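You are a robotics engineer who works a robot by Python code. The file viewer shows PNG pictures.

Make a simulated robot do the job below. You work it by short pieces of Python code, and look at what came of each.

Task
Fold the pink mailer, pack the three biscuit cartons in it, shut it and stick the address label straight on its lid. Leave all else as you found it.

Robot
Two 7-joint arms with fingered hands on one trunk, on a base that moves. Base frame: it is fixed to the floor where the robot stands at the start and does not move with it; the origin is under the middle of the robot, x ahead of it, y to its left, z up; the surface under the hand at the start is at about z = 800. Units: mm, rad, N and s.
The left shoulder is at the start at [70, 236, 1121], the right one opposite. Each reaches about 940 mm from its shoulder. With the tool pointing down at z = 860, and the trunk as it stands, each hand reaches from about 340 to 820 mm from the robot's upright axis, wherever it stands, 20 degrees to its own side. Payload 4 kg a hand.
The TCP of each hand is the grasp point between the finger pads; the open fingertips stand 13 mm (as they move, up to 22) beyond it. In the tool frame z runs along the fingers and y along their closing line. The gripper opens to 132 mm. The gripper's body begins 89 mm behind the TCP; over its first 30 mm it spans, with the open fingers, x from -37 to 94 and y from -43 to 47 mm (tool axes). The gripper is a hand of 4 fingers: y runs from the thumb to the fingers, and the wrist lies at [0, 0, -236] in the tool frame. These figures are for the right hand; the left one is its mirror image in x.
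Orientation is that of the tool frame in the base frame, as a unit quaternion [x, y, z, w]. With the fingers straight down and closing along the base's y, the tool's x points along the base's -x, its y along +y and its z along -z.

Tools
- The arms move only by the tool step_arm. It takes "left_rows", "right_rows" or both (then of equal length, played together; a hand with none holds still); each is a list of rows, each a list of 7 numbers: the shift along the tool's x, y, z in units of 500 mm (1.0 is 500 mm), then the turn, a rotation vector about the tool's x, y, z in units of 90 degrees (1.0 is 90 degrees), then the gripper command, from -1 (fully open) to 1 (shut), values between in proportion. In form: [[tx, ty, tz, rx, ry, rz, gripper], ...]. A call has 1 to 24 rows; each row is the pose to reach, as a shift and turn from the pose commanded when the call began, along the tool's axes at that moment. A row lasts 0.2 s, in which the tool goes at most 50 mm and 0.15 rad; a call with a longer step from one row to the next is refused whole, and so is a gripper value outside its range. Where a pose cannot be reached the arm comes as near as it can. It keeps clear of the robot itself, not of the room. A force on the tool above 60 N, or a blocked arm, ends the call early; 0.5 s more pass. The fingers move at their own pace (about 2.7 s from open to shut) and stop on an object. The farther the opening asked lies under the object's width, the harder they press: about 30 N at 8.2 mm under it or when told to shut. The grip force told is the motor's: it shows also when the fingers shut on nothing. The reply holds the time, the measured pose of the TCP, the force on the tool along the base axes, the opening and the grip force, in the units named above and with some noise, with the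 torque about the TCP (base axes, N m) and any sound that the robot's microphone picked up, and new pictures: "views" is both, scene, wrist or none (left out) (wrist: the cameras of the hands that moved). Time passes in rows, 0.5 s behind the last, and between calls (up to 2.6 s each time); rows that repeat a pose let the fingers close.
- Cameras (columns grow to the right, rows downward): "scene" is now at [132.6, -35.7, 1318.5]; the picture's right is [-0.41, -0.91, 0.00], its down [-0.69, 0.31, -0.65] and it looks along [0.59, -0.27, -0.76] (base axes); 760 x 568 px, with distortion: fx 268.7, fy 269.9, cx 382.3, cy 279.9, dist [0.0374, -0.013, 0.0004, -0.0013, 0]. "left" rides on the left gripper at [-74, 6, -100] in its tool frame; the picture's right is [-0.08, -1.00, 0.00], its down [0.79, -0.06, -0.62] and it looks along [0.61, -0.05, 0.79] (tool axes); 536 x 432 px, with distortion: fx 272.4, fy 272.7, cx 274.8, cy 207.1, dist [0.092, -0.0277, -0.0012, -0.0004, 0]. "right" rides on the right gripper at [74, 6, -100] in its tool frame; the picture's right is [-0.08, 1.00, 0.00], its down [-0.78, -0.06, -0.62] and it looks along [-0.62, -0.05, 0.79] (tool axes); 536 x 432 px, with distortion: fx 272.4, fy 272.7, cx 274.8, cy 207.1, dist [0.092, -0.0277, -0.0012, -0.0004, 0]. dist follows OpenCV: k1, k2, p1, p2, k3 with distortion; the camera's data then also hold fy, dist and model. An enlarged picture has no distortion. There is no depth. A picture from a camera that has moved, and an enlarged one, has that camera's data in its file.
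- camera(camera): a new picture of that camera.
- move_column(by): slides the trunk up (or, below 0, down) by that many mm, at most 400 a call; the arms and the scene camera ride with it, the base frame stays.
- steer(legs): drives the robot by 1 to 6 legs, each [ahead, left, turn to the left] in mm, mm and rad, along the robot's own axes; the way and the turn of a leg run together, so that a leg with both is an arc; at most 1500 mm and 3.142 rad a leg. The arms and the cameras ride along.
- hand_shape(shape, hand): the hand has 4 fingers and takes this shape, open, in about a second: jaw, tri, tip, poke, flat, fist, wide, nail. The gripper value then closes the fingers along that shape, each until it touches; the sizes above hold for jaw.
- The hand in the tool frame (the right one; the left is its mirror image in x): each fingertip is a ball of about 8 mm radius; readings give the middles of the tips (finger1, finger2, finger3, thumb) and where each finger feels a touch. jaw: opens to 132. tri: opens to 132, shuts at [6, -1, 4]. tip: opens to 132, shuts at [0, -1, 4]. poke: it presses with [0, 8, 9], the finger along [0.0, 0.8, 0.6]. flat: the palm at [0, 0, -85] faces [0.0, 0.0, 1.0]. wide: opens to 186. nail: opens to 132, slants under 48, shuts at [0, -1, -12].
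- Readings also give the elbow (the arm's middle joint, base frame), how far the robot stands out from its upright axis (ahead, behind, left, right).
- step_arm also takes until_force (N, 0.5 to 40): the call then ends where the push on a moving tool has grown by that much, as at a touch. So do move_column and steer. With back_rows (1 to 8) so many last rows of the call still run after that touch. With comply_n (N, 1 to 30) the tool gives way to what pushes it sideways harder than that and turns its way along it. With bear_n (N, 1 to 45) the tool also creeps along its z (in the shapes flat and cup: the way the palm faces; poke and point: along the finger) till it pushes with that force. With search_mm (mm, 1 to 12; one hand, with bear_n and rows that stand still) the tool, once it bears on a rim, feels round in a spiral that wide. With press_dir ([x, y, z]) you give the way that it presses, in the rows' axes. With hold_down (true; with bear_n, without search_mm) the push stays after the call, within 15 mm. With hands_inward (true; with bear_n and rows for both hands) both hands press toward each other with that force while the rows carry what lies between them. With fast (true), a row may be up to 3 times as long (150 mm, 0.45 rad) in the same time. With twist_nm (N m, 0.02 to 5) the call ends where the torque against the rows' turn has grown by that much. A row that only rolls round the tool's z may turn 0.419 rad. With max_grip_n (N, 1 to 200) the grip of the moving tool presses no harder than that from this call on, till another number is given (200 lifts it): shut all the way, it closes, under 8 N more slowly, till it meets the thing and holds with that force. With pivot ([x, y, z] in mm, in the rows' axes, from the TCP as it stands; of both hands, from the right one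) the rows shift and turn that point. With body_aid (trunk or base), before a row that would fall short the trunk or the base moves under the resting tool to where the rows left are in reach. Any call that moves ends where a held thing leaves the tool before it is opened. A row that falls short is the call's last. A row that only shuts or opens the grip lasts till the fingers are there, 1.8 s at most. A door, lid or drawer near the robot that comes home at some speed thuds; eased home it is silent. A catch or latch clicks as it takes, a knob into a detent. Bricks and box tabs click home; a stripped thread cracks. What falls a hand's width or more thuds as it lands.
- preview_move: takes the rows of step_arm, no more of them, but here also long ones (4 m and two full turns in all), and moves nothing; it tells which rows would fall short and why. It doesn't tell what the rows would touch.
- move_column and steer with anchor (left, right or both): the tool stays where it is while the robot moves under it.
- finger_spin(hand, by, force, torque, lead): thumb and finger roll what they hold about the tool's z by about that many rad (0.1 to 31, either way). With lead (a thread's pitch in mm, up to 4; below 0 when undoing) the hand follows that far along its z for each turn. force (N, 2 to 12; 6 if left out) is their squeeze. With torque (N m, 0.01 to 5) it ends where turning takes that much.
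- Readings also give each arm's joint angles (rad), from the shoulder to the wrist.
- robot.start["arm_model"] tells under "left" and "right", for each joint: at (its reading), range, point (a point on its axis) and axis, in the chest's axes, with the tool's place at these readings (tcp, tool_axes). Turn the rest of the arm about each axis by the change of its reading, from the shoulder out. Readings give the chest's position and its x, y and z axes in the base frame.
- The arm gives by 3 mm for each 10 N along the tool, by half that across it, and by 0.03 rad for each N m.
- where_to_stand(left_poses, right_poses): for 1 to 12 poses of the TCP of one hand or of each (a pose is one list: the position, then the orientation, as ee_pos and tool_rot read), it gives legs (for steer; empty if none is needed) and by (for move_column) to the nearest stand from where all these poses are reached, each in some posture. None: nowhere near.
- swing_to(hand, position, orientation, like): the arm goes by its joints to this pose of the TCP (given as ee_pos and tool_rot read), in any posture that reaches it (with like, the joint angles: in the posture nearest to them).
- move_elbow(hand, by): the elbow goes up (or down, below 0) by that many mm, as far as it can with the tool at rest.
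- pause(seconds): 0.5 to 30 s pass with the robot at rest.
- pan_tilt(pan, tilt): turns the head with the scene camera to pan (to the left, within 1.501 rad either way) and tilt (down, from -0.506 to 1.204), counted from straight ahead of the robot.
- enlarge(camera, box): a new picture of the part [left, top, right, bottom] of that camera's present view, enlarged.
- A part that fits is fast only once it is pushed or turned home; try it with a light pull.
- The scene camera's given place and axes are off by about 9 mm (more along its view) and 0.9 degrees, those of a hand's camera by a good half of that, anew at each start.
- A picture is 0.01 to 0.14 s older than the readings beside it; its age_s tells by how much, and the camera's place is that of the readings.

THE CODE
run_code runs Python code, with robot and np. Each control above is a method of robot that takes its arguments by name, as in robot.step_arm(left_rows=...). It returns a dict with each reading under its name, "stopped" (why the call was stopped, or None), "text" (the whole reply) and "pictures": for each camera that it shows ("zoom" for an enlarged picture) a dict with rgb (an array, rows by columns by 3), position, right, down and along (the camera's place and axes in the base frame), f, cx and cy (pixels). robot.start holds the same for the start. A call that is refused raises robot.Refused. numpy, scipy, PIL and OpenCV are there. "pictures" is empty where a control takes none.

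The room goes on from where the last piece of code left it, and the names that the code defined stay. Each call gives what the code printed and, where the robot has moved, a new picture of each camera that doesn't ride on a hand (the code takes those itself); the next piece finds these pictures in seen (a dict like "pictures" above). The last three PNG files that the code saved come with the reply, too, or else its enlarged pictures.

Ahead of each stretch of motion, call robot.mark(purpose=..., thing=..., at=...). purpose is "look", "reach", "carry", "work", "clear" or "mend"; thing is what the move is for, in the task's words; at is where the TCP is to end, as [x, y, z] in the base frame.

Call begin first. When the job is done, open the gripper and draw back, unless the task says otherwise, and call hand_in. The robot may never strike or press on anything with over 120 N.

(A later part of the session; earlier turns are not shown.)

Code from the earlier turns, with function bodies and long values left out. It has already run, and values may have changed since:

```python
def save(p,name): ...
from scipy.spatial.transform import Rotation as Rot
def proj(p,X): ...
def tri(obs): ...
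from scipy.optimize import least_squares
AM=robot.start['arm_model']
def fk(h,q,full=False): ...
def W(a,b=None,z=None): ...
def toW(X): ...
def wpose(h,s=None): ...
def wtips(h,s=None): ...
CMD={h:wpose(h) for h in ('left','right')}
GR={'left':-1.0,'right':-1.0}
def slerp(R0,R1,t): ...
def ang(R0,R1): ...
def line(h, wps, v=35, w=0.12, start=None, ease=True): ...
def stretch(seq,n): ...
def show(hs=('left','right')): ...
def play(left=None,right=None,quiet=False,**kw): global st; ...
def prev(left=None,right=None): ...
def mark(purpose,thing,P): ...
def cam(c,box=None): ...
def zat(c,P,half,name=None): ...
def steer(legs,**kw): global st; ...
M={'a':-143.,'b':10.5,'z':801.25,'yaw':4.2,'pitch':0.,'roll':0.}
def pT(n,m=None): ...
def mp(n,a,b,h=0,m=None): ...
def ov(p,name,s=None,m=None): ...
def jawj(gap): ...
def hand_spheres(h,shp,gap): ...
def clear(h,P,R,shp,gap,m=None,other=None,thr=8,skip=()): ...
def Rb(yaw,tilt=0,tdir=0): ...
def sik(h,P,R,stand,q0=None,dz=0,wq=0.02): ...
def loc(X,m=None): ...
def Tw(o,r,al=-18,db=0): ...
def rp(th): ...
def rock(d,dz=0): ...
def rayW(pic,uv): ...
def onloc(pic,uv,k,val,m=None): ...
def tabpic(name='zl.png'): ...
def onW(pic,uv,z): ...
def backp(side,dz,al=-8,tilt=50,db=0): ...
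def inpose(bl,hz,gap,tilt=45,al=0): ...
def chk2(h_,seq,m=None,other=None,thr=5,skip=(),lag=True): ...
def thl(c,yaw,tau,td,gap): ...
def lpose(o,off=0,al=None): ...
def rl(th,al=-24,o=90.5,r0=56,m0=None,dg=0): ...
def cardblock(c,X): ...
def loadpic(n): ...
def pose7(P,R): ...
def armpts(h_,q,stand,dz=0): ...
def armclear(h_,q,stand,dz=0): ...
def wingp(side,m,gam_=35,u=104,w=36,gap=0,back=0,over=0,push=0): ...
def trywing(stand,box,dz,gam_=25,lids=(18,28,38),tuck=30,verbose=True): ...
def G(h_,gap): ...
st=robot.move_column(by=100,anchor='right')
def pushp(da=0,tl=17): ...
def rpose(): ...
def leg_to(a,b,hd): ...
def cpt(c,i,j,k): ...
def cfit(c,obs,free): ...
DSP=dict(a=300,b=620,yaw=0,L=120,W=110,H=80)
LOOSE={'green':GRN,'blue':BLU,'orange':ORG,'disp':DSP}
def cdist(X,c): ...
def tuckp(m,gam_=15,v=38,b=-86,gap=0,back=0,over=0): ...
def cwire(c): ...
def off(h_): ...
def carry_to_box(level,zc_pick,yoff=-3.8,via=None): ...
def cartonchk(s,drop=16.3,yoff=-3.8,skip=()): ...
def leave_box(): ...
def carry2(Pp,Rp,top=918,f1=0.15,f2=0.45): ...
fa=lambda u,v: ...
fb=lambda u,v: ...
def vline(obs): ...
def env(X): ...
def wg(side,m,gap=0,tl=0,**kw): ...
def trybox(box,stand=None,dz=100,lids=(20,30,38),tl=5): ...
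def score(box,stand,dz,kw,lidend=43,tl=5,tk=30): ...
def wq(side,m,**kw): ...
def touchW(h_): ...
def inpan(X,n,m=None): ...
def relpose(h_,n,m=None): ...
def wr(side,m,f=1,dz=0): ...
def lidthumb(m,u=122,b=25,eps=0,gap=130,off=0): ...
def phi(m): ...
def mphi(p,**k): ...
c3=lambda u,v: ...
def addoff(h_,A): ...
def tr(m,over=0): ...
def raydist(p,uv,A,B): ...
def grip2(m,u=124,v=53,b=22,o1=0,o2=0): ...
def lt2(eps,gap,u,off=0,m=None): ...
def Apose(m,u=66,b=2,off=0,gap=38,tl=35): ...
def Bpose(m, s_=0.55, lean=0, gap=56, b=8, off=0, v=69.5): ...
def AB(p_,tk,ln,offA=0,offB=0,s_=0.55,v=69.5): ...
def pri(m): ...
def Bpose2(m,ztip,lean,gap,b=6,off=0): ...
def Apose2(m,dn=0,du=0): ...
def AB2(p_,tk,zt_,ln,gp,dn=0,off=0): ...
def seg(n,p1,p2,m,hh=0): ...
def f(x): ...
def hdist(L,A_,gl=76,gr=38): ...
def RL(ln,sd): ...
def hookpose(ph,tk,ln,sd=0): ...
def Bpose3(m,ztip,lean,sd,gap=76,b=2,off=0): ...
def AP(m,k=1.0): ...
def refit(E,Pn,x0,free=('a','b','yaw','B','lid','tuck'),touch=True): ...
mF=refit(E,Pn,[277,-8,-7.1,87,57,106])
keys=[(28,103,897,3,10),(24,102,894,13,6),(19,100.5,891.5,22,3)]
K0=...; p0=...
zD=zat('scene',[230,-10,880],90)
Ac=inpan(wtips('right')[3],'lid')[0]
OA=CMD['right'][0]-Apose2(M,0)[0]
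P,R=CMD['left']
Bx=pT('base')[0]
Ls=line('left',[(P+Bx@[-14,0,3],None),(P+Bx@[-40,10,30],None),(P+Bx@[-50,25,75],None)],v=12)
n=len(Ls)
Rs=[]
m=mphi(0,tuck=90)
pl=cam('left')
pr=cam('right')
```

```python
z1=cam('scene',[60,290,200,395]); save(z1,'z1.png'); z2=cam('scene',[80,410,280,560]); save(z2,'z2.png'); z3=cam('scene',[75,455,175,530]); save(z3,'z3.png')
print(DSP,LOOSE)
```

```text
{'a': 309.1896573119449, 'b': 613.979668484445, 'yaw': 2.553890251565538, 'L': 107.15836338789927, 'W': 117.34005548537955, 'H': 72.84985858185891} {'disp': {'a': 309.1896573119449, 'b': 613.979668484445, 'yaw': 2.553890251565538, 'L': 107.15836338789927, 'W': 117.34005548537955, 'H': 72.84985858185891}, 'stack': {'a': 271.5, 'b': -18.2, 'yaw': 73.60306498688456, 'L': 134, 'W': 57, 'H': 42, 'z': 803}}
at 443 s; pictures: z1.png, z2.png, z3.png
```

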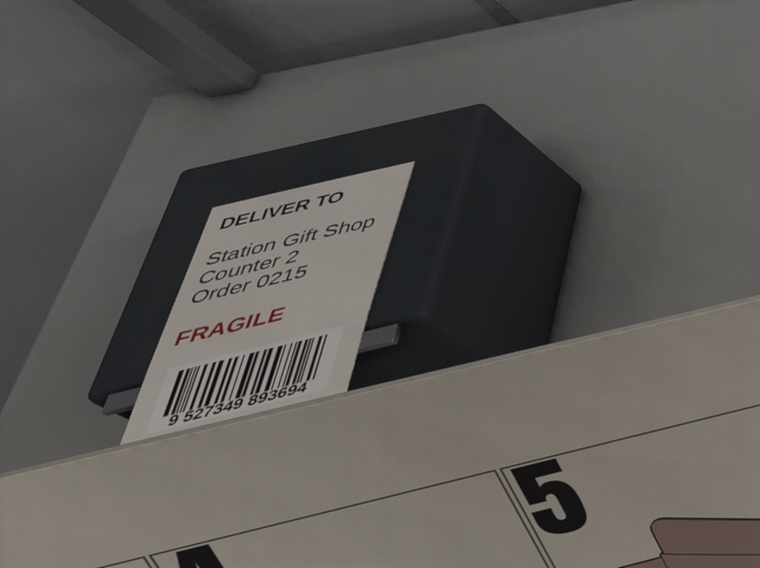

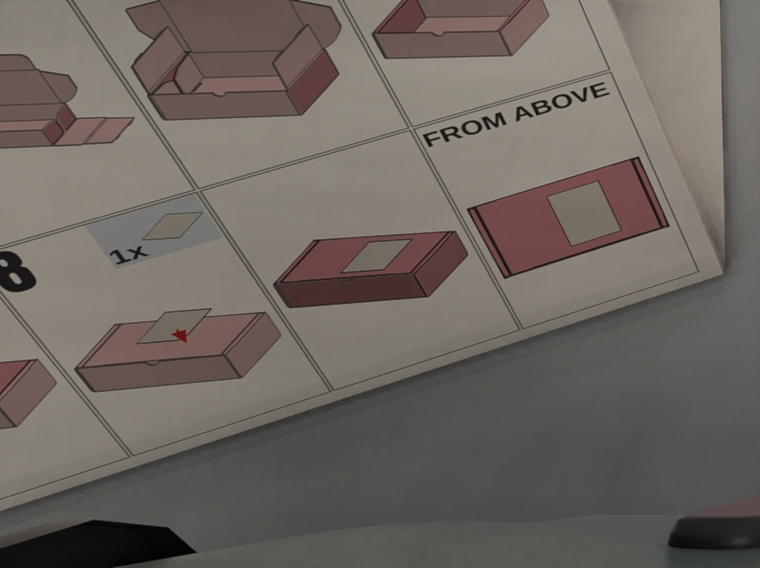

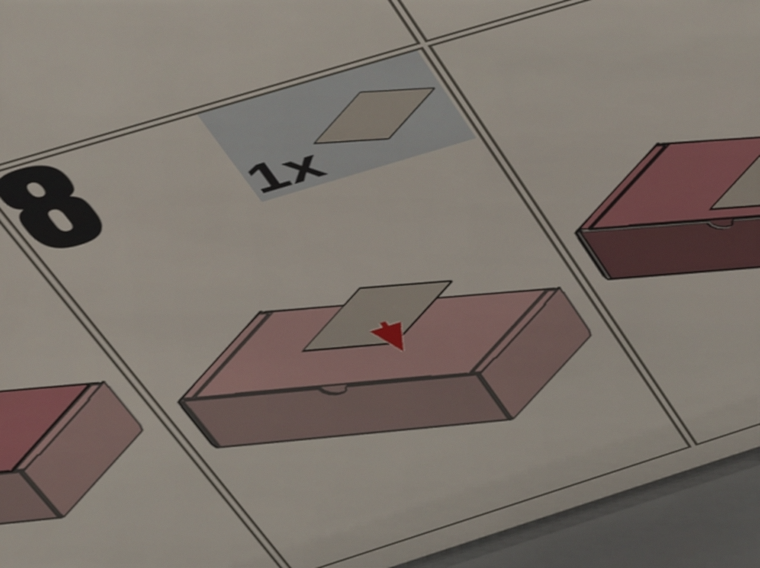

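```python
print(st['text'])
z2=cam('scene',[195,440,265,492]); save(z2,'z2.png')
print([j['range'] for j in robot.start['arm_model']['right']['joints']] if 'joints' in robot.start['arm_model']['right'] else robot.start['arm_model']['right'])
```

```text
clock: 443.3
left_ee_pos: [500.7, -402.4, 953.2]
left_tool_rot: [-0.505, 0.842, -0.177, 0.075]
left_contact_force: [-0.2, 0.1, 0.3]
left_moment: [0.0, 0.02, 0.02]
left_finger_gap: 76.5
left_finger_force: 0.2
left_shape: wide
left_fingertips: [[-23.3, 46.1, 5.2], [-0.1, 46.6, 5.6], [22.0, 46.2, 4.7], [0.6, -48.2, 2.7]]
left_joint angles: [2.1, 0.042, -1.927, 2.262, -1.216, -0.108, 0.752]
left_elbow: [603.9, -206.0, 1392.8]
right_ee_pos: [677.2, -506.0, 903.9]
right_tool_rot: [0.242, 0.923, 0.289, 0.079]
right_contact_force: [1.6, -2.0, 7.4]
right_moment: [-0.21, -0.02, 0.02]
right_finger_gap: 36.1
right_finger_force: 0.1
right_shape: jaw
right_fingertips: [[22.8, 26.8, 4.3], [0.1, 25.0, 4.3], [-22.9, 26.2, 6.0], [0.1, -27.2, 3.1]]
right_touch: [-, -, -, [-5.5, -29.6, 13.7]]
right_joint angles: [1.803, 0.311, -2.218, 1.368, -0.435, 0.609, 1.23]
right_elbow: [305.5, -654.3, 1287.3]
left joints allow a turn about the tool's z of: [3.84, -2.269]
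right joints allow a turn about the tool's z of: [2.269, -4.538]
trunk travel left (down, up): [-706.0, 234.0]
robot x, y, heading: [173.4, -160.4, -0.639]
stands out: [678.0, 288.0, 303.0, 403.0]
chest position: [175.5, -162.0, 1225.5]
chest axes: [[0.8032, -0.5957, -0.0033], [0.5957, 0.8032, 0.0006], [0.0023, -0.0025, 1.0]]
head pan, tilt: [0.002, 0.878]
{'at': [-0.18727, 2.55656, 0.44506, 1.93348, -1.18613, 0.90757, 0.88698], 'range': [[-1.15192, 2.96706], [-0.40143, 2.56563], [-2.56563, 2.56563], [0.03491, 2.51327], [-1.46608, 1.46608], [-2.00713, 2.00713], [-3.00197, 3.00197]], 'point': [[66.7, -161.6, 0.6], [66.7, -234.9, 0.6], [82.6, -292.4, 86.0], [149.0, -415.3, 287.5], [392.5, -278.6, 248.7], [440.6, -317.7, 200.6], [440.9, -317.8, 145.6]], 'axis': [[0.0, -1.0, 0.0006], [-0.9831, 0.0001, 0.1833], [0.1528, -0.5518, 0.8199], [-0.3318, 0.7528, 0.5685], [0.4731, -0.3885, 0.7907], [0.6319, 0.775, 0.0027], [0.005, -0.0006, -1.0]], 'slides': [False, False, False, False, False, False, False], 'tcp': [441.8, -317.9, -35.7], 'tool_axes': [[-1.0, 0.0002, -0.005], [0.0002, 1.0, -0.0006], [0.005, -0.0006, -1.0]]}
at 443 s; pictures: z2.png
```

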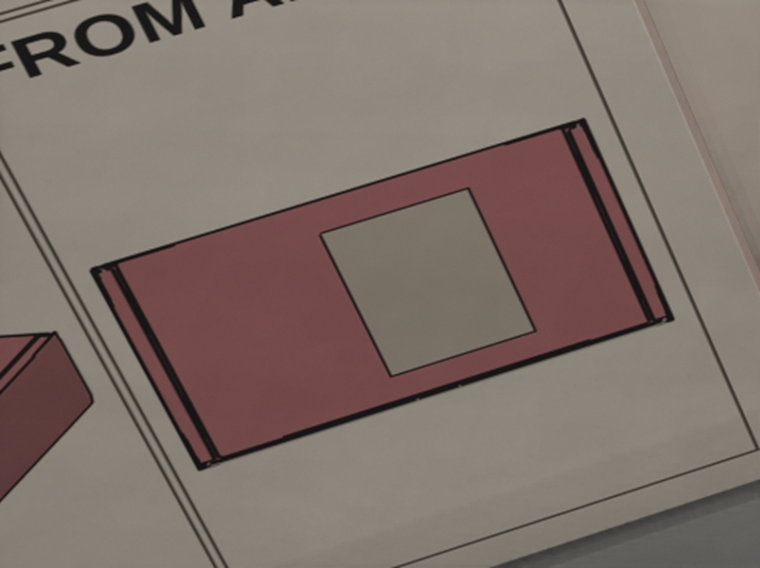

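```python
import cv2
Hh=cv2.getPerspectiveTransform(np.float32([[91,269],[585,118],[674,320],[200,470]]),np.float32([[80,124],[80,-124],[-80,-124],[-80,124]]))
print(cv2.perspectiveTransform(np.float32([[[320,234],[469,188],[536,331],[391,377]]]),Hh).round(1))
def Rside(hd,pitch=0,roll=0,up=1):
    # hand points along heading hd, pitched down; fingers up (up=1) or thumb up; roll about the hand's axis
    t=np.radians(hd); p=np.radians(pitch); z=np.array([np.cos(t)*np.cos(p),np.sin(t)*np.cos(p),-np.sin(p)])
    y=np.array([0,0,1.])-z*z[2]; y=up*y/np.linalg.norm(y); R=np.c_[np.cross(y,z),y,z]
    return Rot.from_rotvec(z*np.radians(roll)).as_matrix()@R
q0=np.array(st['right_joint angles']); rng=np.random.default_rng(0); rg=np.array(AM['right']['range'])
def best(h_,P,R,stand,dz,n=6):
    out=[]
    for i in range(n):
        q,e,mg,el=sik(h_,P,R,stand,q0 if i==0 else np.clip(q0+rng.normal(0,0.9,7),rg[:,0],rg[:,1]),dz,wq=0.003)
        if e<2 and ang(fk(h_,q)[1],Rot.from_euler('z',-stand[2],degrees=True).as_matrix()@R)<0.02 and not any(np.abs(q-o[0]).max()<0.3 for o in out): out.append((q,mg,el))
    return out
for up in (1,-1):
  for stand,dz in (((-289,151,15),100),((-289,151,15),0),((-289,250,15),0),((-289,250,15),-100)):
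    for hd in (65,85):
        R=Rside(hd,5,0,up); P=np.array([238,595,873.])
        for q,mg,el in best('right',P,R,stand,dz,4): print(up,stand,dz,hd,q.round(2),'mg %.2f'%mg,el.round(),armclear('right',q,stand,dz))
```

```text
[[[ 56.6  18. ]
  [ 56.8 -57.6]
  [-56.7 -57.7]
  [-56.9  18.1]]]
1 (-289, 151, 15) 100 65 [ 0.7 -0.  -1.4  1.1  0.3 -0.1  0.7] mg 0.37 [ 54.  42. 967.] [102.  29.  40.]
1 (-289, 151, 15) 100 85 [ 0.8 -0.  -1.3  1.  -0.1  0.3  0.8] mg 0.40 [ 87.  42. 999.] [134.  44.  40.]
1 (-289, 151, 15) 0 65 [ 0.8  0.1 -1.4  1.4  0.2 -0.4  0.8] mg 0.45 [ 95.  26. 901.] [36. 44. 40.]
1 (-289, 151, 15) 0 65 [ 1.1  0.1 -1.7  1.4  0.4 -0.4  1.1] mg 0.46 [136.  32. 961.] [96. 44. 40.]
1 (-289, 151, 15) 0 85 [ 0.9  0.1 -1.3  1.2 -0.1  0.1  0.9] mg 0.49 [120.  16. 930.] [65. 44. 40.]
1 (-289, 250, 15) 0 65 [ 0.8  0.3 -1.3  1.7  0.2 -0.4  0.8] mg 0.72 [ 95.  25. 887.] [22. 37. 40.]
1 (-289, 250, 15) 0 65 [ 1.1  0.3 -1.7  1.7  0.4 -0.5  1.1] mg 0.74 [149.  34. 962.] [97. 44. 40.]
1 (-289, 250, 15) 0 85 [ 0.9  0.4 -1.2  1.6 -0.2  0.1  0.9] mg 0.77 [120.  16. 917.] [52. 44. 40.]
1 (-289, 250, 15) -100 65 [ 0.9  0.3 -1.3  1.9  0.  -0.6  1. ] mg 0.65 [134.  26. 836.] [-29. -14.  40.]
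1 (-289, 250, 15) -100 85 [ 1.   0.4 -1.1  1.7 -0.3 -0.1  1.1] mg 0.79 [143.  14. 852.] [-13.   2.  40.]
-1 (-289, 151, 15) 100 65 [ 0.9 -0.  -1.7  1.1  0.5 -0.2 -2.1] mg 0.38 [  90.   49. 1005.] [140.  32.  40.]
-1 (-289, 151, 15) 100 65 [ 0.3 -0.3 -0.5  1.1 -0.3 -0.1  3. ] mg 0.03 [-82. 102. 925.] [60. -8. 40.]
-1 (-289, 151, 15) 100 85 [ 1.   0.  -1.7  1.   0.2  0.2 -2. ] mg 0.40 [ 110.   46. 1029.] [164.  44.  40.]
-1 (-289, 151, 15) 100 85 [ 0.5 -0.3 -0.2  0.8 -0.8 -0.1  2.9] mg 0.06 [ -5. 112. 962.] [97. 42. 40.]
-1 (-289, 151, 15) 0 65 [ 1.2  0.  -1.9  1.4  0.4 -0.5 -1.9] mg 0.44 [150.  43. 997.] [132.  44.  40.]
-1 (-289, 151, 15) 0 65 [ 0.3 -0.4 -0.5  1.4 -0.3 -0.4  3. ] mg 0.00 [-91. 115. 829.] [-36. -21.  40.]
-1 (-289, 151, 15) 0 85 [ 1.2  0.1 -1.7  1.2  0.2  0.1 -1.9] mg 0.51 [151.  19. 984.] [119.  44.  40.]
-1 (-289, 250, 15) 0 65 [ 1.2  0.3 -1.9  1.7  0.5 -0.5 -1.9] mg 0.64 [ 168.   49. 1004.] [139.  44.  40.]
-1 (-289, 250, 15) 0 85 [ 1.1  0.4 -1.7  1.6  0.2  0.1 -2. ] mg 0.80 [161.  19. 988.] [123.  44.  40.]
-1 (-289, 250, 15) -100 65 [ 1.4  0.4 -1.8  1.9  0.3 -0.6 -1.8] mg 0.65 [183.  32. 955.] [90. 44. 40.]
-1 (-289, 250, 15) -100 85 [ 1.3  0.5 -1.6  1.7  0.1 -0.1 -1.8] mg 0.80 [178.   6. 942.] [77. 44. 40.]
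at 443 s; pictures: none, as the robot has not moved
```

```python
M.update(mphi(0,tuck=94))
def tipsph(h_,gap):
    S,N=hand_spheres(h_,'jaw',gap); keep=~((np.abs(S[:,0])==23)&np.char.startswith(N,'f')); S2,N2=hand_spheres(h_,'nail',gap); k2=np.char.startswith(N2,'idle')
    return np.vstack([S[keep],S2[k2]]),np.r_[N[keep],N2[k2]]
_hs=hand_spheres
def hworld(h_,P,R,shp,gap):
    S,N=tipsph(h_,gap) if shp=='tip' else _hs(h_,shp,gap); return np.array(P)+S[:,:3]@R.T,S[:,3],N
def labT(rho,m=None,lift=0.3,da=0,db=-20):
    # pose of the label with its far edge on the lid, tilted by rho
    Bx,t=pT('base',m); Q=Rot.from_euler('y',rho,degrees=True).as_matrix()
    e=t+Bx@np.array([56.7+da,db,76.7+lift]); R=Bx@Q; return e-R@np.array([56.7,0,0]),R
def grasp(LT,psi,d,pitch=0,xg=-45.5):
    c,RLb=LT; R=RLb@Rside(psi,pitch); return c+RLb@np.array([xg,-38+d,0])-R@np.array([0,-1,4.5]),R
for psi in (55,62,70,85):
  for d in (15,25,38):
    for pitch in (0,8):
        for rho in range(10,50):
            P,R=grasp(labT(rho),psi,d,pitch); c=clear('right',P,R,'tip',0,thr=5)
            if not c: break
        print(psi,d,pitch,'rho',rho,clear('right',P,R,'tip',0,thr=7))
```

```text
55 15 0 rho 27 {'lid:th1': 6.4, 'tuck:th1': 6.4}
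55 15 8 rho 24 {'lid:th1': 6.9, 'tuck:th1': 6.9}
55 25 0 rho 27 {'lid:th1': 6.4, 'tuck:th1': 6.4}
55 25 8 rho 24 {'lid:th1': 6.9, 'tuck:th1': 6.9}
55 38 0 rho 27 {'lid:th1': 6.4, 'tuck:th1': 6.4}
55 38 8 rho 24 {'lid:th1': 6.9, 'tuck:th1': 6.9}
62 15 0 rho 28 {'lid:th1': 6.5, 'tuck:th1': 6.9}
62 15 8 rho 25 {'lid:th1': 6.9}
62 25 0 rho 28 {'lid:th1': 6.5, 'tuck:th1': 6.9}
62 25 8 rho 25 {'lid:th1': 6.9}
62 38 0 rho 28 {'lid:th1': 6.5, 'tuck:th1': 6.9}
62 38 8 rho 25 {'lid:th1': 6.9}
70 15 0 rho 29 {'lid:th1': 6.1}
70 15 8 rho 26 {'lid:th1': 6.4}
70 25 0 rho 29 {'lid:th1': 6.1}
70 25 8 rho 26 {'lid:th1': 6.4}
70 38 0 rho 29 {'lid:th1': 6.1}
70 38 8 rho 26 {'lid:th1': 6.4}
85 15 0 rho 32 {'lid:th1': 6.6}
85 15 8 rho 29 {'lid:th1': 6.6}
85 25 0 rho 32 {'lid:th1': 6.6}
85 25 8 rho 29 {'lid:th1': 6.6}
85 38 0 rho 32 {'lid:th1': 6.6}
85 38 8 rho 29 {'lid:th1': 6.6}
at 443 s; pictures: none, as the robot has not moved
```

```python
LD=(np.array([281,614.5,873.]),Rot.from_euler('z',2.6,degrees=True).as_matrix())
Pp,Rp=grasp(LD,62,36); Pl,Rl=grasp(labT(29),62,36); print(Pp,Pl,(Pl+Rl@[0,0,-236]).round())
Rpress=Rb(180,15,0); Ppress=mp('base',50,-20,85)
qL=np.array(st['left_joint angles'])
for stand in ((-289,151,-15.7),(-289,151,0),(-289,151,8),(-260,151,0),(-260,190,0),(-260,151,8),(-260,120,10),(-260,220,-8),(-260,260,-15.7)):
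  for dz in (100,30):
    s='%s %d'%(stand,dz)
    for nm,h_,P,R,qq in (('pick','right',Pp,Rp,[.9,0,-1.5,1.2,.3,-.2,.8]),('lay','right',Pl,Rl,[1,.8,-1.5,2,0,-.5,1.2]),('press','left',Ppress,Rpress,qL)):
        q,e,mg,el=sik(h_,P,R,stand,qq,dz,wq=0.003); s+=' | %s e%.0f mg%.2f %s %s'%(nm,e,mg,el.round(),armclear(h_,q,stand,dz))
    print(s)
```

```text
[233.7 606.4 874. ] [239.4 -34.3 930.2] [ 116. -228.  985.]
(-289, 151, -15.7) 100 | pick e75 mg0.00 [-57.  13. 982.] [117.  -0.  25.] | lay e0 mg0.71 [-196. -383. 1051.] [217. 135. 118.] | press e0 mg0.31 [ 164.  229. 1275.] [146. 185. 177.]
(-289, 151, -15.7) 30 | pick e64 mg0.00 [-33.   6. 934.] [69. 18. 42.] | lay e0 mg0.60 [-195. -390.  993.] [170. 135. 118.] | press e0 mg0.32 [ 150.  231. 1263.] [118. 171. 177.]
(-289, 151, 0) 100 | pick e6 mg0.00 [-15.  81. 994.] [129.   1.  33.] | lay e0 mg0.52 [-164. -411. 1117.] [285. 135. 118.] | press e4 mg0.00 [  89.  223. 1192.] [ 94. 109. 176.]
(-289, 151, 0) 30 | pick e0 mg0.06 [ 10.  61. 934.] [69. 22. 29.] | lay e0 mg0.40 [-175. -419. 1070.] [237. 135. 118.] | press e4 mg0.00 [  88.  223. 1190.] [ 89. 108. 176.]
(-289, 151, 8) 100 | pick e0 mg0.15 [ 10.  73. 975.] [110.  13.  29.] | lay e0 mg0.45 [-112. -411. 1191.] [340. 135. 118.] | press e19 mg0.00 [  73.  274. 1179.] [ 66.  79. 172.]
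(-289, 151, 8) 30 | pick e0 mg0.23 [ 44.  50. 922.] [57. 24. 29.] | lay e0 mg0.33 [-123. -414. 1175.] [290. 135. 118.] | press e20 mg0.00 [  76.  274. 1178.] [ 64.  77. 172.]
(-260, 151, 0) 100 | pick e0 mg0.01 [ -4.  78. 977.] [112.   8.  29.] | lay e0 mg0.44 [-149. -419. 1137.] [303. 135. 118.] | press e0 mg0.00 [ 119.  223. 1216.] [108. 128. 177.]
(-260, 151, 0) 30 | pick e0 mg0.09 [ 30.  53. 920.] [55. 24. 29.] | lay e0 mg0.32 [-154. -429. 1115.] [268. 135. 118.] | press e0 mg0.00 [ 115.  223. 1209.] [ 94. 122. 177.]
(-260, 190, 0) 100 | pick e0 mg0.16 [  5.  69. 958.] [93. 15. 29.] | lay e0 mg0.49 [-154. -386. 1163.] [316. 135. 118.] | press e10 mg0.00 [ 117.  262. 1190.] [ 75.  90. 175.]
(-260, 190, 0) 30 | pick e0 mg0.22 [ 35.  49. 905.] [40. 24. 29.] | lay e0 mg0.37 [-162. -392. 1143.] [283. 135. 118.] | press e10 mg0.00 [ 118.  262. 1185.] [ 65.  85. 175.]
(-260, 151, 8) 100 | pick e0 mg0.18 [ 30.  63. 963.] [98. 22. 29.] | lay e0 mg0.38 [ -89. -413. 1210.] [352. 135. 118.] | press e15 mg0.00 [ 103.  274. 1185.] [ 67.  82. 174.]
(-260, 151, 8) 30 | pick e0 mg0.25 [ 63.  45. 910.] [45. 24. 29.] | lay e0 mg0.25 [-102. -413. 1198.] [290. 135. 118.] | press e16 mg0.00 [ 104.  274. 1182.] [ 63.  79. 174.]
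(-260, 120, 10) 100 | pick e0 mg0.10 [ 28.  68. 975.] [110.  19.  29.] | lay e0 mg0.33 [ -69. -438. 1205.] [350. 135. 118.] | press e11 mg0.00 [  99.  256. 1189.] [ 76.  91. 175.]
(-260, 120, 10) 30 | pick e0 mg0.18 [ 65.  46. 921.] [56. 24. 29.] | lay e0 mg0.20 [ -80. -438. 1195.] [290. 135. 118.] | press e11 mg0.00 [ 100.  256. 1185.] [ 71.  87. 175.]
(-260, 220, -8) 100 | pick e0 mg0.11 [-22.  79. 958.] [93.  6. 29.] | lay e0 mg0.62 [-201. -346. 1097.] [246. 135. 118.] | press e3 mg0.00 [ 124.  238. 1194.] [ 83. 102. 176.]
(-260, 220, -8) 30 | pick e0 mg0.17 [  6.  58. 903.] [38. 24. 29.] | lay e0 mg0.51 [-210. -353. 1044.] [200. 135. 118.] | press e3 mg0.00 [ 124.  239. 1191.] [ 71. 100. 176.]
(-260, 260, -15.7) 100 | pick e0 mg0.11 [-48.  92. 955.] [90. -2. 29.] | lay e0 mg0.79 [-215. -302. 1085.] [226. 135. 118.] | press e0 mg0.00 [ 125.  227. 1216.] [102. 127. 177.]
(-260, 260, -15.7) 30 | pick e0 mg0.15 [-24.  70. 900.] [35. 17. 29.] | lay e0 mg0.68 [-222. -310. 1031.] [176. 135. 118.] | press e0 mg0.00 [ 121.  230. 1211.] [ 85. 121. 177.]
at 443 s; pictures: none, as the robot has not moved
```

```python
S0=tuple(rpose()); S1=(-280,205,20)
def carry(P,R,Sa,Sb):
    Q=Rot.from_euler('z',Sb[2]-Sa[2],degrees=True).as_matrix(); return Q@(np.array(P,float)-[Sa[0],Sa[1],0])+[Sb[0],Sb[1],0],Q@R
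Ppre=np.array([255,440,968.]); Rpre=Rside(64.6,4)
PR0,RR0=carry(Ppre,Rpre,S1,S0); print(PR0,S0)
PL0=np.array([235,150,1135.]); RL0=Rb(-90,35,-70)
PL1,RL1=carry(PL0,RL0,S0,S1); print('left after turn',PL1)
qR=np.array(st['right_joint angles']); qL=np.array(st['left_joint angles'])
print(sik('left',PL0,RL0,S0,qL,100)); q1=sik('right',PR0,RR0,S0,qR,100); print(q1)
print('pick',sik('right',Pp,Rp,S1,q1[0],100),armclear('right',sik('right',Pp,Rp,S1,q1[0],100)[0],S1,100))
cpos=PL1+RL1@[-74,6,-100]; d=RL1.T@(np.array([240,612,873])-cpos); d=d/np.linalg.norm(d)
print('cam',cpos,'uv',275+272*(d@[-0.08,-1,0])/(d@[0.61,-0.05,0.79]),207+272*(d@[0.79,-0.06,-0.62])/(d@[0.61,-0.05,0.79]))
P,R=CMD['right']
Rs=line('right',[(P+[0,0,45],None),(PR0+[12,-8,10],slerp(R,RR0,0.5)),(PR0,RR0,G('right',30))],v=30,w=0.11)
P,R=CMD['left']
Ls=line('left',[(P+[10,40,90],slerp(R,RL0,0.3)),(PL0,RL0,G('left',38))],v=30,w=0.11)
n=max(len(Ls),len(Rs)); Ls=stretch(Ls,n); Rs=stretch(Rs,n); print(n)
chk2('right',Rs,thr=12); chk2('left',Ls,thr=12); print([hdist(a_,b_,50,35)[0] for a_,b_ in zip(Ls,Rs)])
prev(Ls,Rs)
for t in np.linspace(0,1,9):
    S=tuple(np.array(S0)+(np.array(S1)-S0)*t); a_=carry(PL0,RL0,S0,S); b_=carry(PR0,RR0,S0,S)
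    print(round(t,2),clear('left',*a_,'jaw',38,thr=70),clear('right',*b_,'jaw',30,thr=40),armclear('right',q1[0],S,100))
```

```text
[282.9  29.2 968. ] (np.float64(-288.7262144200258), np.float64(150.5316377820439), np.float64(-15.699043586584558))
left after turn [ 145.6  510.2 1135. ]
(array([ 2.1,  1. , -1.7,  2.1, -1.1,  0.4,  1.4]), np.float64(0.003548684465622641), np.float64(0.37740726006597836), array([  88.1,  586. , 1326.6]))
(array([ 0.7,  0.7, -1.4,  2. ,  0.3, -0.3,  0.8]), np.float64(0.02124969732740252), np.float64(0.5135338577961108), array([-159.2, -350. , 1022. ]))
pick (array([ 0.6,  0.2, -1.3,  1.4,  0.4, -0.1,  0.6]), np.float64(0.0013298080151295918), np.float64(0.5614026091909159), array([ 57.4,  50.4, 935.4])) [70. 24. 29.]
cam [  43.1  505.7 1205.6] uv 413.99302127343014 158.5219862037436
19
[np.float64(82.2), np.float64(87.7), np.float64(89.7), np.float64(90.2), np.float64(91.2), np.float64(92.7), np.float64(81.9), np.float64(68.7), np.float64(60.6), np.float64(62.9), np.float64(72.3), np.float64(86.0), np.float64(96.5), np.float64(100.9), np.float64(108.0), np.float64(116.9), np.float64(125.2), np.float64(132.0), np.float64(139.0)]
every row is in reach
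left fingertips at the last pose, as now bent (base frame): [[621.0, -374.0, 1151.0], [641.0, -383.0, 1156.0], [662.0, -393.0, 1160.0], [684.0, -315.0, 1107.0]]
right fingertips at the last pose, as now bent (base frame): [[667.0, -454.0, 995.0], [671.0, -477.0, 994.0], [675.0, -499.0, 994.0], [665.0, -478.0, 941.0]]
0.0 {} {'lid:th1': 28.4, 'lid:th2': 34.0} [177. 134. 133.]
0.12 {} {'lid:th1': 28.7, 'lid:th2': 34.3} [170. 134. 133.]
0.25 {} {'lid:th1': 29.1, 'lid:th2': 34.6, 'FeL:th1': 30.3, 'FeL:th2': 37.5, 'wL:th1': 29.1, 'wL:th2': 35.1, 'oL:th1': 30.1, 'oL:th2': 37.6, 'sL:th1': 29.6, 'sL:th2': 36.0, 'iL:th1': 29.6, 'iL:th2': 36.0} [164. 134. 133.]
0.38 {} {} [159. 134. 133.]
0.5 {} {} [157. 134. 133.]
0.62 {} {} [157. 134. 126.]
0.75 {} {} [157. 122.  97.]
0.88 {} {} [157.  87.  74.]
1.0 {'card:th0': 60.0, 'card:th1': 63.8, 'card:thtip': 57.9} {} [157.  55.  53.]
at 443 s; pictures: scene
```

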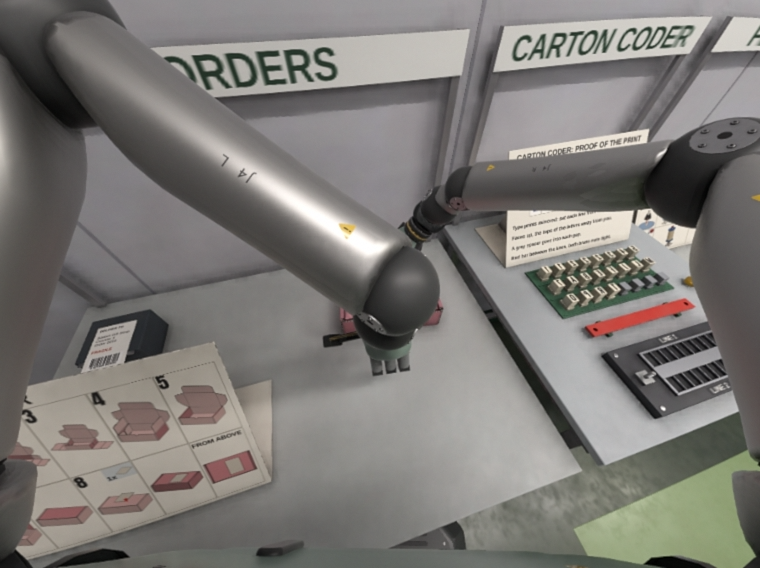

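```python
P,R=CMD['right']
mark('work','pink mailer lid',P+[0,0,-5])
r=play(None,[(P+[0,0,-2.5],R,GR['right']),(P+[0,0,-5],R,GR['right']),(P+[0,0,-5],R,GR['right'])])
print(inpan(wtips('right')[3],'lid'))
```

```text
>> right_touch: [-, -, -, [-4.7, -28.1, 13.0]] | right joints allow a turn about the tool's z of: [2.443, -4.538]
right P [305.1   7.  904.6] err [-1.3 -3.   8.1] rerr 0.6 F [ 0.3 -2.5 14.2] gap 37.2 gf 0.1 q [1.799, 0.311, -2.22, 1.367, -0.435, 0.606, 1.227]
    tips [[286.1, 34.5, 916.2], [308.4, 29.7, 915.3], [331.4, 28.2, 914.8], [302.2, -13.0, 888.2]]
[[206.5   3.7 -11.1]]
at 444 s; pictures: scene
```

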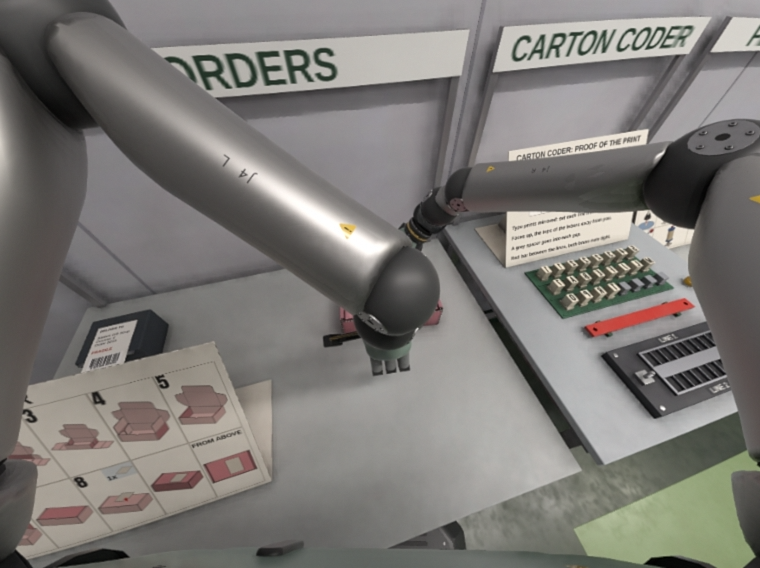

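```python
PR0[2]=976; PL0=np.array([225,95,1135.]); RL0=Rb(-90,28,-65)
P,R=CMD['right']
Rs=line('right',[(P+[0,0,55],None),(PR0+[12,-8,8],slerp(R,RR0,0.5)),(PR0,RR0,G('right',30))],v=30,w=0.11)
P,R=CMD['left']
Ls=line('left',[(P+[0,35,100],slerp(R,RL0,0.3)),(PL0,RL0,G('left',38))],v=30,w=0.11)
n=max(len(Ls),len(Rs)); Ls=stretch(Ls,n); Rs=stretch(Rs,n)
hd_=min(hdist(a_,b_,50,35)[0] for a_,b_ in zip(Ls,Rs)); print(hd_); assert hd_>35
mark('reach','address label',PR0)
r=play(Ls,Rs); print('elbows',toW(st['left_elbow']),toW(st['right_elbow']),st['stands out'])
zD=zat('scene',[270,-10,860],90); ov(zD,'zD.png'); pl=cam('left'); ov(pl,'pl.png'); pr=cam('right'); ov(pr,'pr.png')
```

```text
51.9
  >> left joints allow a turn about the tool's z of: [4.712, -1.396] | right joints allow a turn about the tool's z of: [2.094, -4.189]
left P [ 226.9   96.1 1135.7] err [1.9 1.1 0.7] rerr 0.1 F [ 0.5 -0.1 -0.2] gap 36.7 gf 0.0 q [2.157, 0.792, -1.693, 2.068, -1.147, 0.33, 1.58]
    tips [[201.0, 71.8, 1138.6], [222.9, 69.9, 1143.3], [246.2, 67.3, 1146.8], [231.8, 119.1, 1121.2]]
right P [282.   29.8 976.4] err [-0.9  0.6  0.4] rerr 0.2 F [-0.4  0.  -1. ] gap 30.2 gf 0.2 q [1.227, 0.714, -2.0, 2.0, 0.67, -0.412, 1.051]
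    tips [[276.8, 52.4, 998.1], [288.7, 32.6, 998.9], [298.8, 12.3, 998.2], [283.9, 30.4, 950.9]]
elbows [ 114.9  517.7 1369.6] [ -92.  -364.3 1123. ] [619.0, 288.0, 531.0, 519.0]
at 449 s; pictures: scene, zD.png, pl.png, pr.png
```

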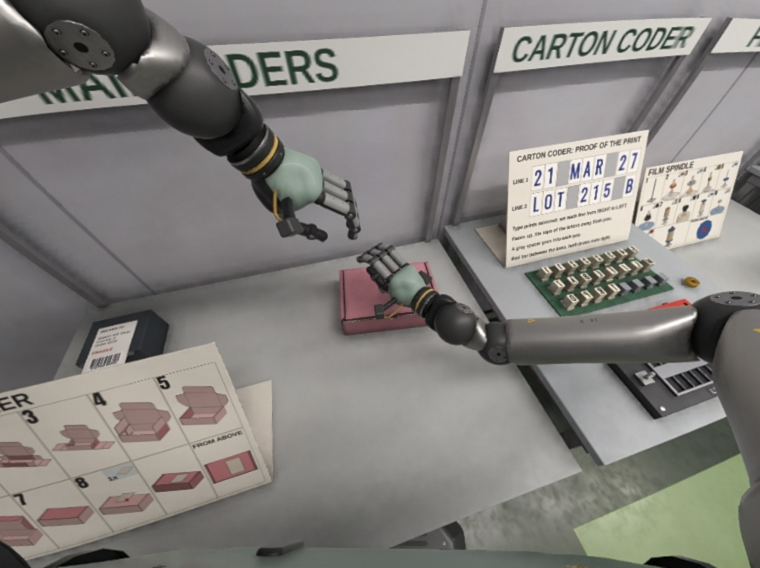

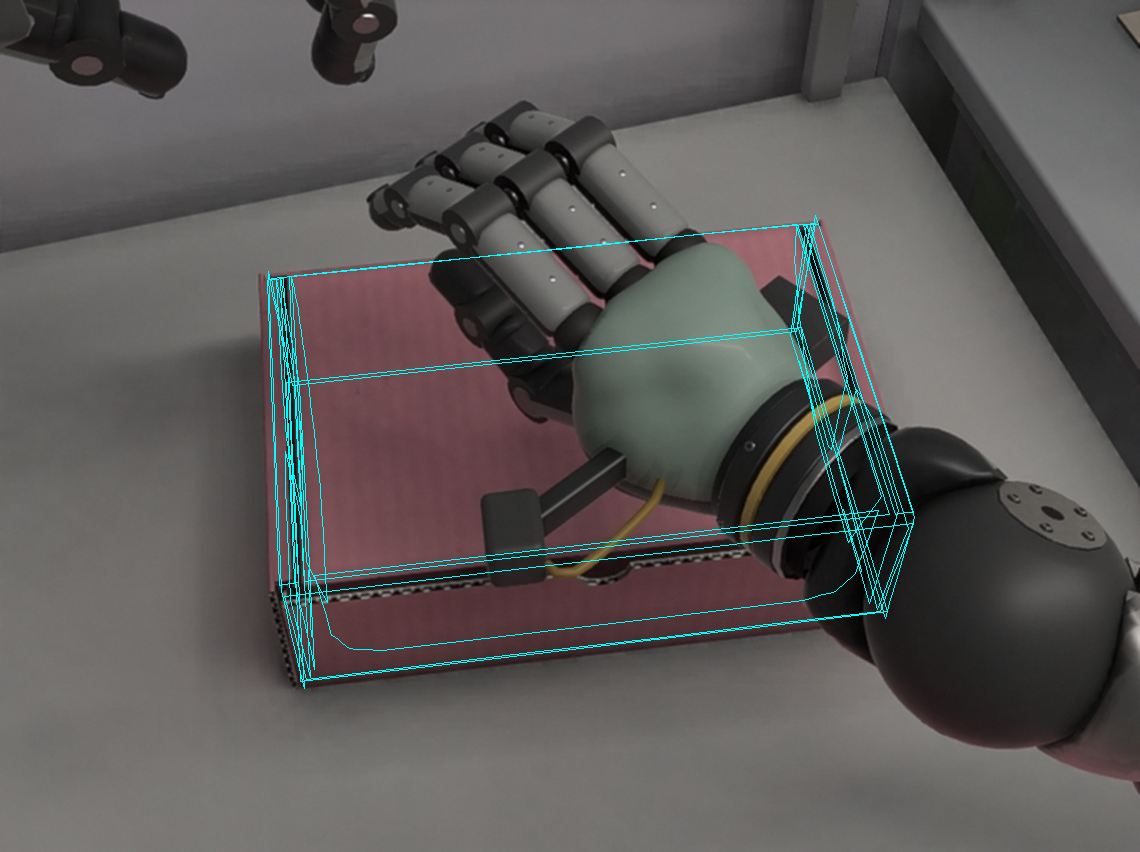

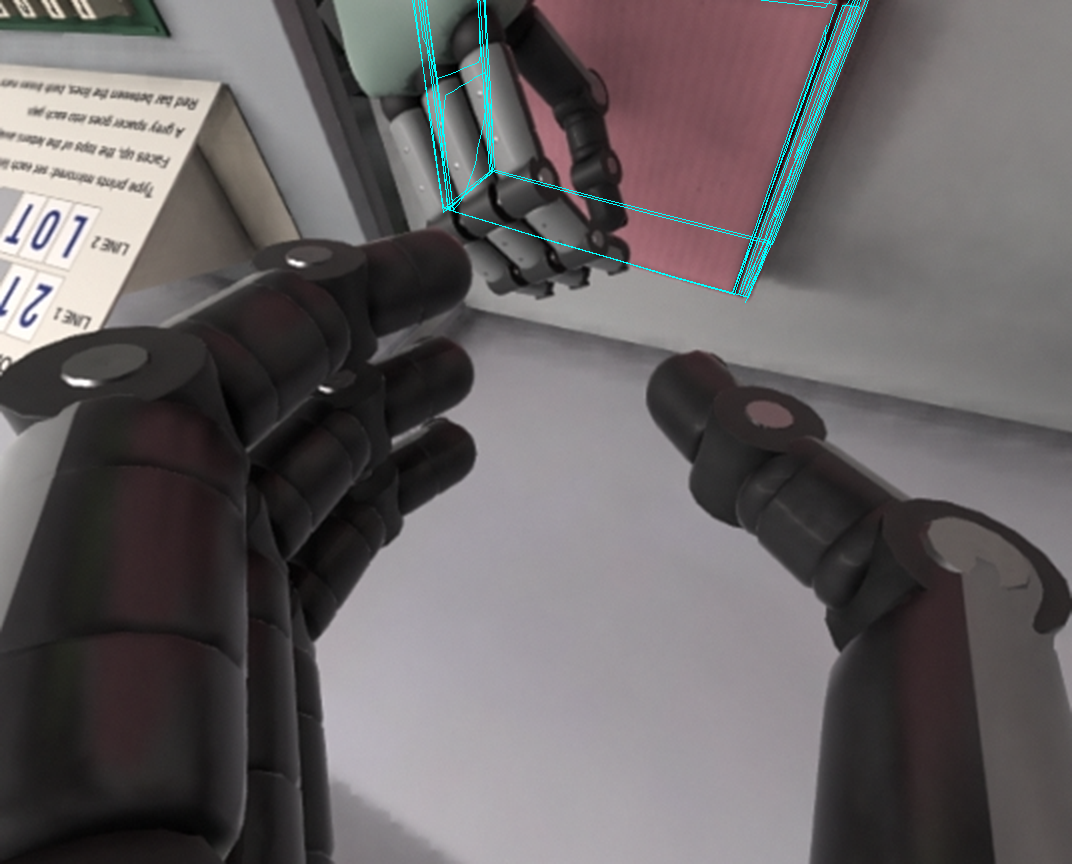

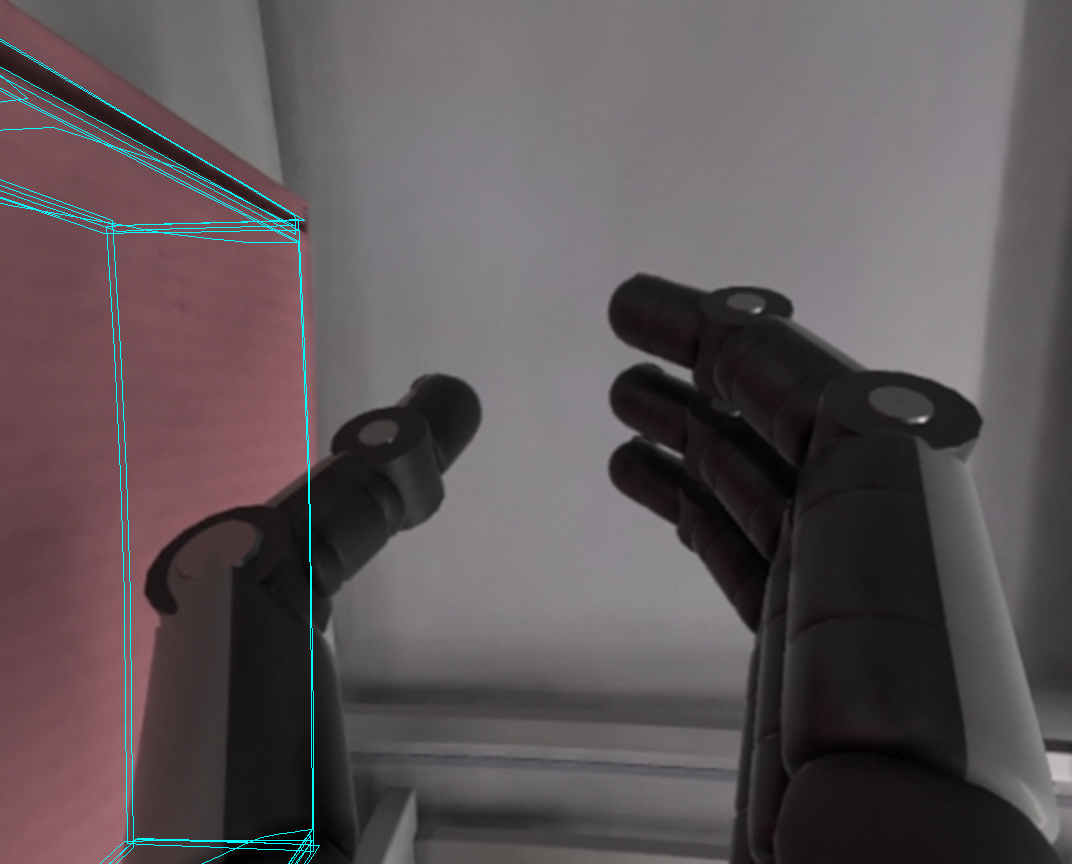

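```python
S1=(-277,168,14)
qR=np.array(st['right_joint angles']); qL=np.array(st['left_joint angles'])
for t in np.linspace(0,1,5):
    S=tuple(np.array(S0)+(np.array(S1)-S0)*t); a_=carry(*wpose('left'),S0,S); b_=carry(*wpose('right'),S0,S)
    print(round(t,2),b_[0].round(),carry(toW(st['left_elbow']),np.eye(3),S0,S)[0].round(),clear('left',*a_,'jaw',38,thr=70),armclear('left',qL,S,100),armclear('right',qR,S,100))
q=sik('right',Pp,Rp,S1,qR,100); print(q,armclear('right',q[0],S1,100))
mark('reach','address label',b_[0])
steer([leg_to(*S1)]); print(rpose()); show()
z1=zat('scene',[270,612,873],55,'z1.png'); pl=cam('left'); save(pl,'pl.png'); pr=cam('right'); save(pr,'pr.png')
```

```text
0.0 [282.  30. 976.] [ 115.  518. 1370.] {} [207. 251. 222.] [272. 143. 142.]
0.25 [296. 109. 976.] [  67.  571. 1370.] {} [225. 247. 191.] [263. 143. 142.]
0.5 [300. 189. 976.] [  13.  618. 1370.] {} [247. 243. 174.] [256. 143. 142.]
0.75 [294. 268. 976.] [ -46.  656. 1370.] {} [275. 239. 168.] [254. 143. 142.]
1.0 [279. 346. 976.] [-108.  687. 1370.] {} [309. 237. 161.] [254. 124.  95.]
(array([ 0.7, -0.1, -1.4,  1.1,  0.4, -0. ,  0.7]), np.float64(0.004261575973831641), np.float64(0.3475685641071941), array([ 45.7,  57.3, 954.7])) [90. 24. 29.]
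robot [-276.8  170.4    0. ] 0.25 None
(np.float64(-276.8295368778486), np.float64(170.38608472617847), np.float64(14.32394487827058))
left P [ 196.9  379.4 1134.4] err [1.1 1.9 0.7] rerr 0.1 F [0.9 0.5 1. ] gap 37.5 gf 0.0 q [2.157, 0.792, -1.693, 2.066, -1.147, 0.332, 1.574]
    tips [[186.4, 345.5, 1137.3], [206.4, 354.7, 1141.8], [228.0, 364.0, 1145.3], [189.7, 401.9, 1120.0]]
right P [279.9 347.7 976.4] err [-1.1  0.1  0.4] rerr 0.2 F [ 0.6 -0.6 -0.1] gap 30.2 gf 0.0 q [1.227, 0.714, -2.0, 2.0, 0.67, -0.412, 1.052]
    tips [[264.0, 364.6, 998.1], [284.2, 353.4, 999.0], [303.1, 341.0, 998.2], [281.3, 349.2, 950.9]]
at 451 s; pictures: scene, z1.png, pl.png, pr.png
```

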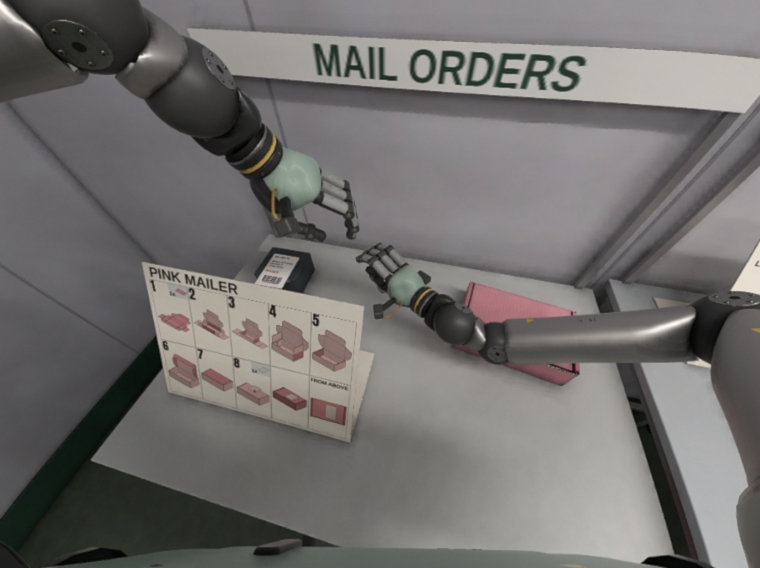

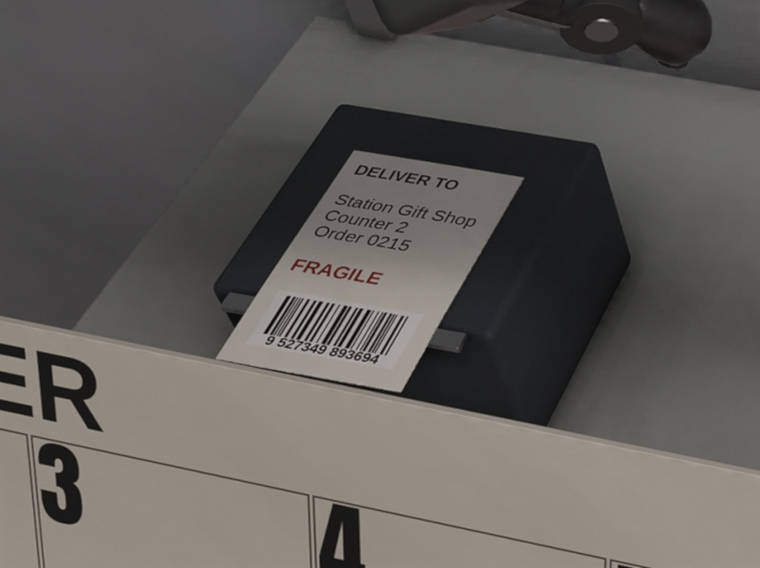

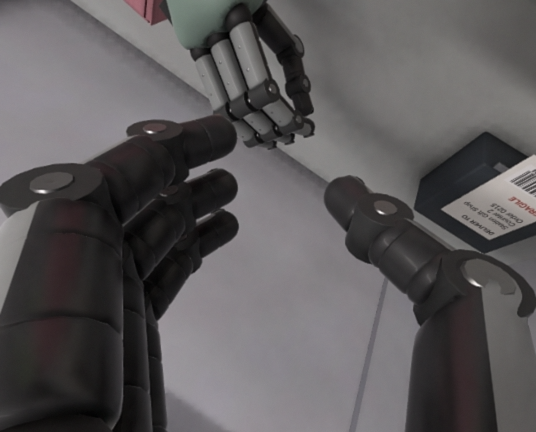

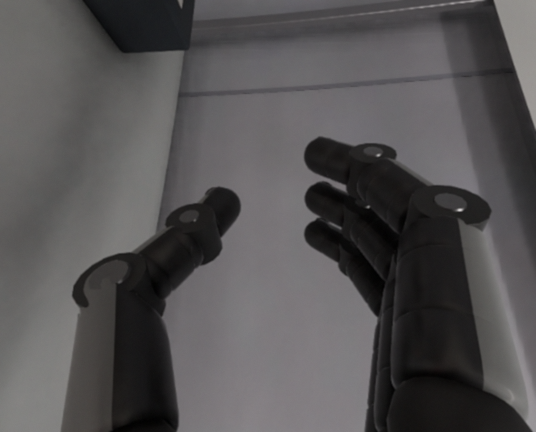

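```python
zl=cam('left',[400,125,536,255]); save(zl,'zl.png'); print(zl['rgb'].shape)
z1=zat('scene',[275,612,873],36,'z1.png')
```

```text
(434, 536, 3)
at 451 s; pictures: zl.png, z1.png
```

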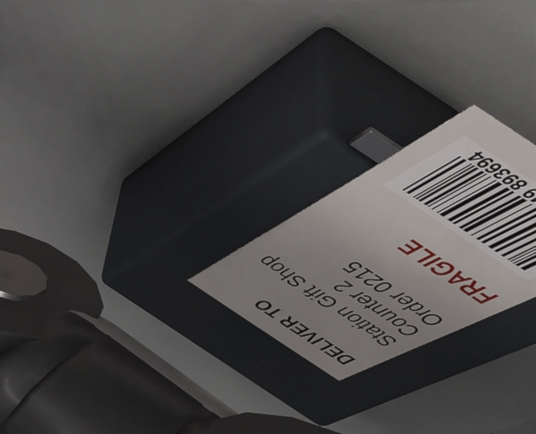

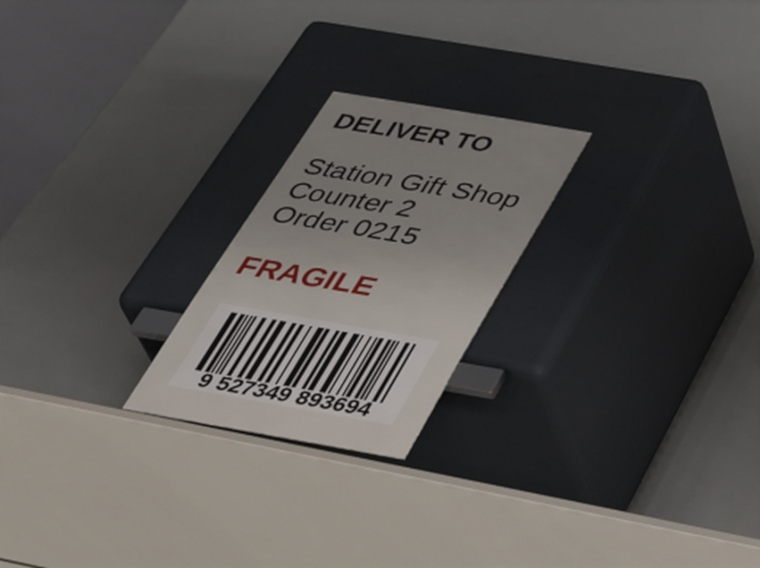

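```python
for nm,a_,b_ in (('FL',(333,92),(340,380)),('FR',(592,132),(187,280)),('NR',(405,459),(475,105)),('bar front right',(495,391),(370,127)),('bar back right',(504,370),(350,143))):
    X,res=tri([(z1,a_),(zl,b_)]); print(nm,toW(X).round(1),res.round(1))
LC={'FL':(56.7,38),'FR':(56.7,-38),'NR':(-56.7,-38),'NL':(-56.7,38)}
def labfit(obs,x0,w=None,scale=False):
    def T(x): return x[:3],Rot.from_euler('ZYX',x[3:6],degrees=True).as_matrix()
    def f(x):
        c,R=T(x); r=[]
        for p,uv,k in obs:
            X=W(c+R@np.array([*(LC[k] if isinstance(k,str) else k),0])); d=(X-p['position'])@p['along']; r+=list((proj(p,X)[0]-uv)*d/p['f'])
        if w is not None: r+=list((x-x0)*w)
        return np.array(r)
    s=least_squares(f,np.array(x0,float)); print(s.x.round(1),s.fun.round(1)); return T(s.x)
o1=[(z1,(333,92),'FL'),(z1,(592,132),'FR'),(z1,(405,459),'NR'),(z1,(123,408),'NL')]; o2=[(zl,(340,380),'FL'),(zl,(187,280),'FR'),(zl,(475,105),'NR')]
x0=np.array([281,614,873,2.6,0,0.]); wf=np.array([0,0,0,0,5,5.])
labfit(o1,x0,wf); labfit(o2,x0,wf); LD=labfit(o1+o2,x0,wf); labfit(o1+o2,x0)
for k,v in LC.items(): print(k,(LD[0]+LD[1]@[*v,0]).round(1))
```

```text
FL [334.3 657.5 873.9] [0.3 0.3]
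FR [333.8 577.5 879.7] [0.5 0.5]
NR [221.2 573.4 877.7] [0.1 0.1]
bar front right [242.4 558.1 883.7] [0.2 0.2]
bar back right [252.3 562.  879.1] [0.3 0.3]
[276.1 613.8 878.2   2.8  -0.   -0. ] [-0.2  0.   0.2  0.4  0.2 -0.3 -0.3 -0.1 -0.  -0.   0.   0.  -0.1 -0. ]
[275.9 613.  878.9   2.3   0.   -0. ] [-0.1  0.3  0.2 -0.3 -0.1 -0.  -0.  -0.   0.  -0.   0.  -0.1]
[276.1 613.4 878.4   2.5  -0.   -0. ] [ 0.4 -0.1  0.6  0.5  0.1 -0.2 -0.2 -0.3  0.5  0.3  0.6 -0.1 -0.3 -0.  -0.  -0.   0.  -0.  -0.1 -0.1]
[276.2 613.7 878.    2.4  -0.4  -0.5] [ 0.5 -0.1  0.5  0.1 -0.1 -0.1  0.   0.1  0.3  0.3  0.5  0.3 -0.1 -0. ]
FL [331.  653.9 878.4]
FR [334.4 578.  878.4]
NR [221.1 573.  878.4]
NL [217.7 648.9 878.3]
at 451 s; pictures: none, as the robot has not moved
```

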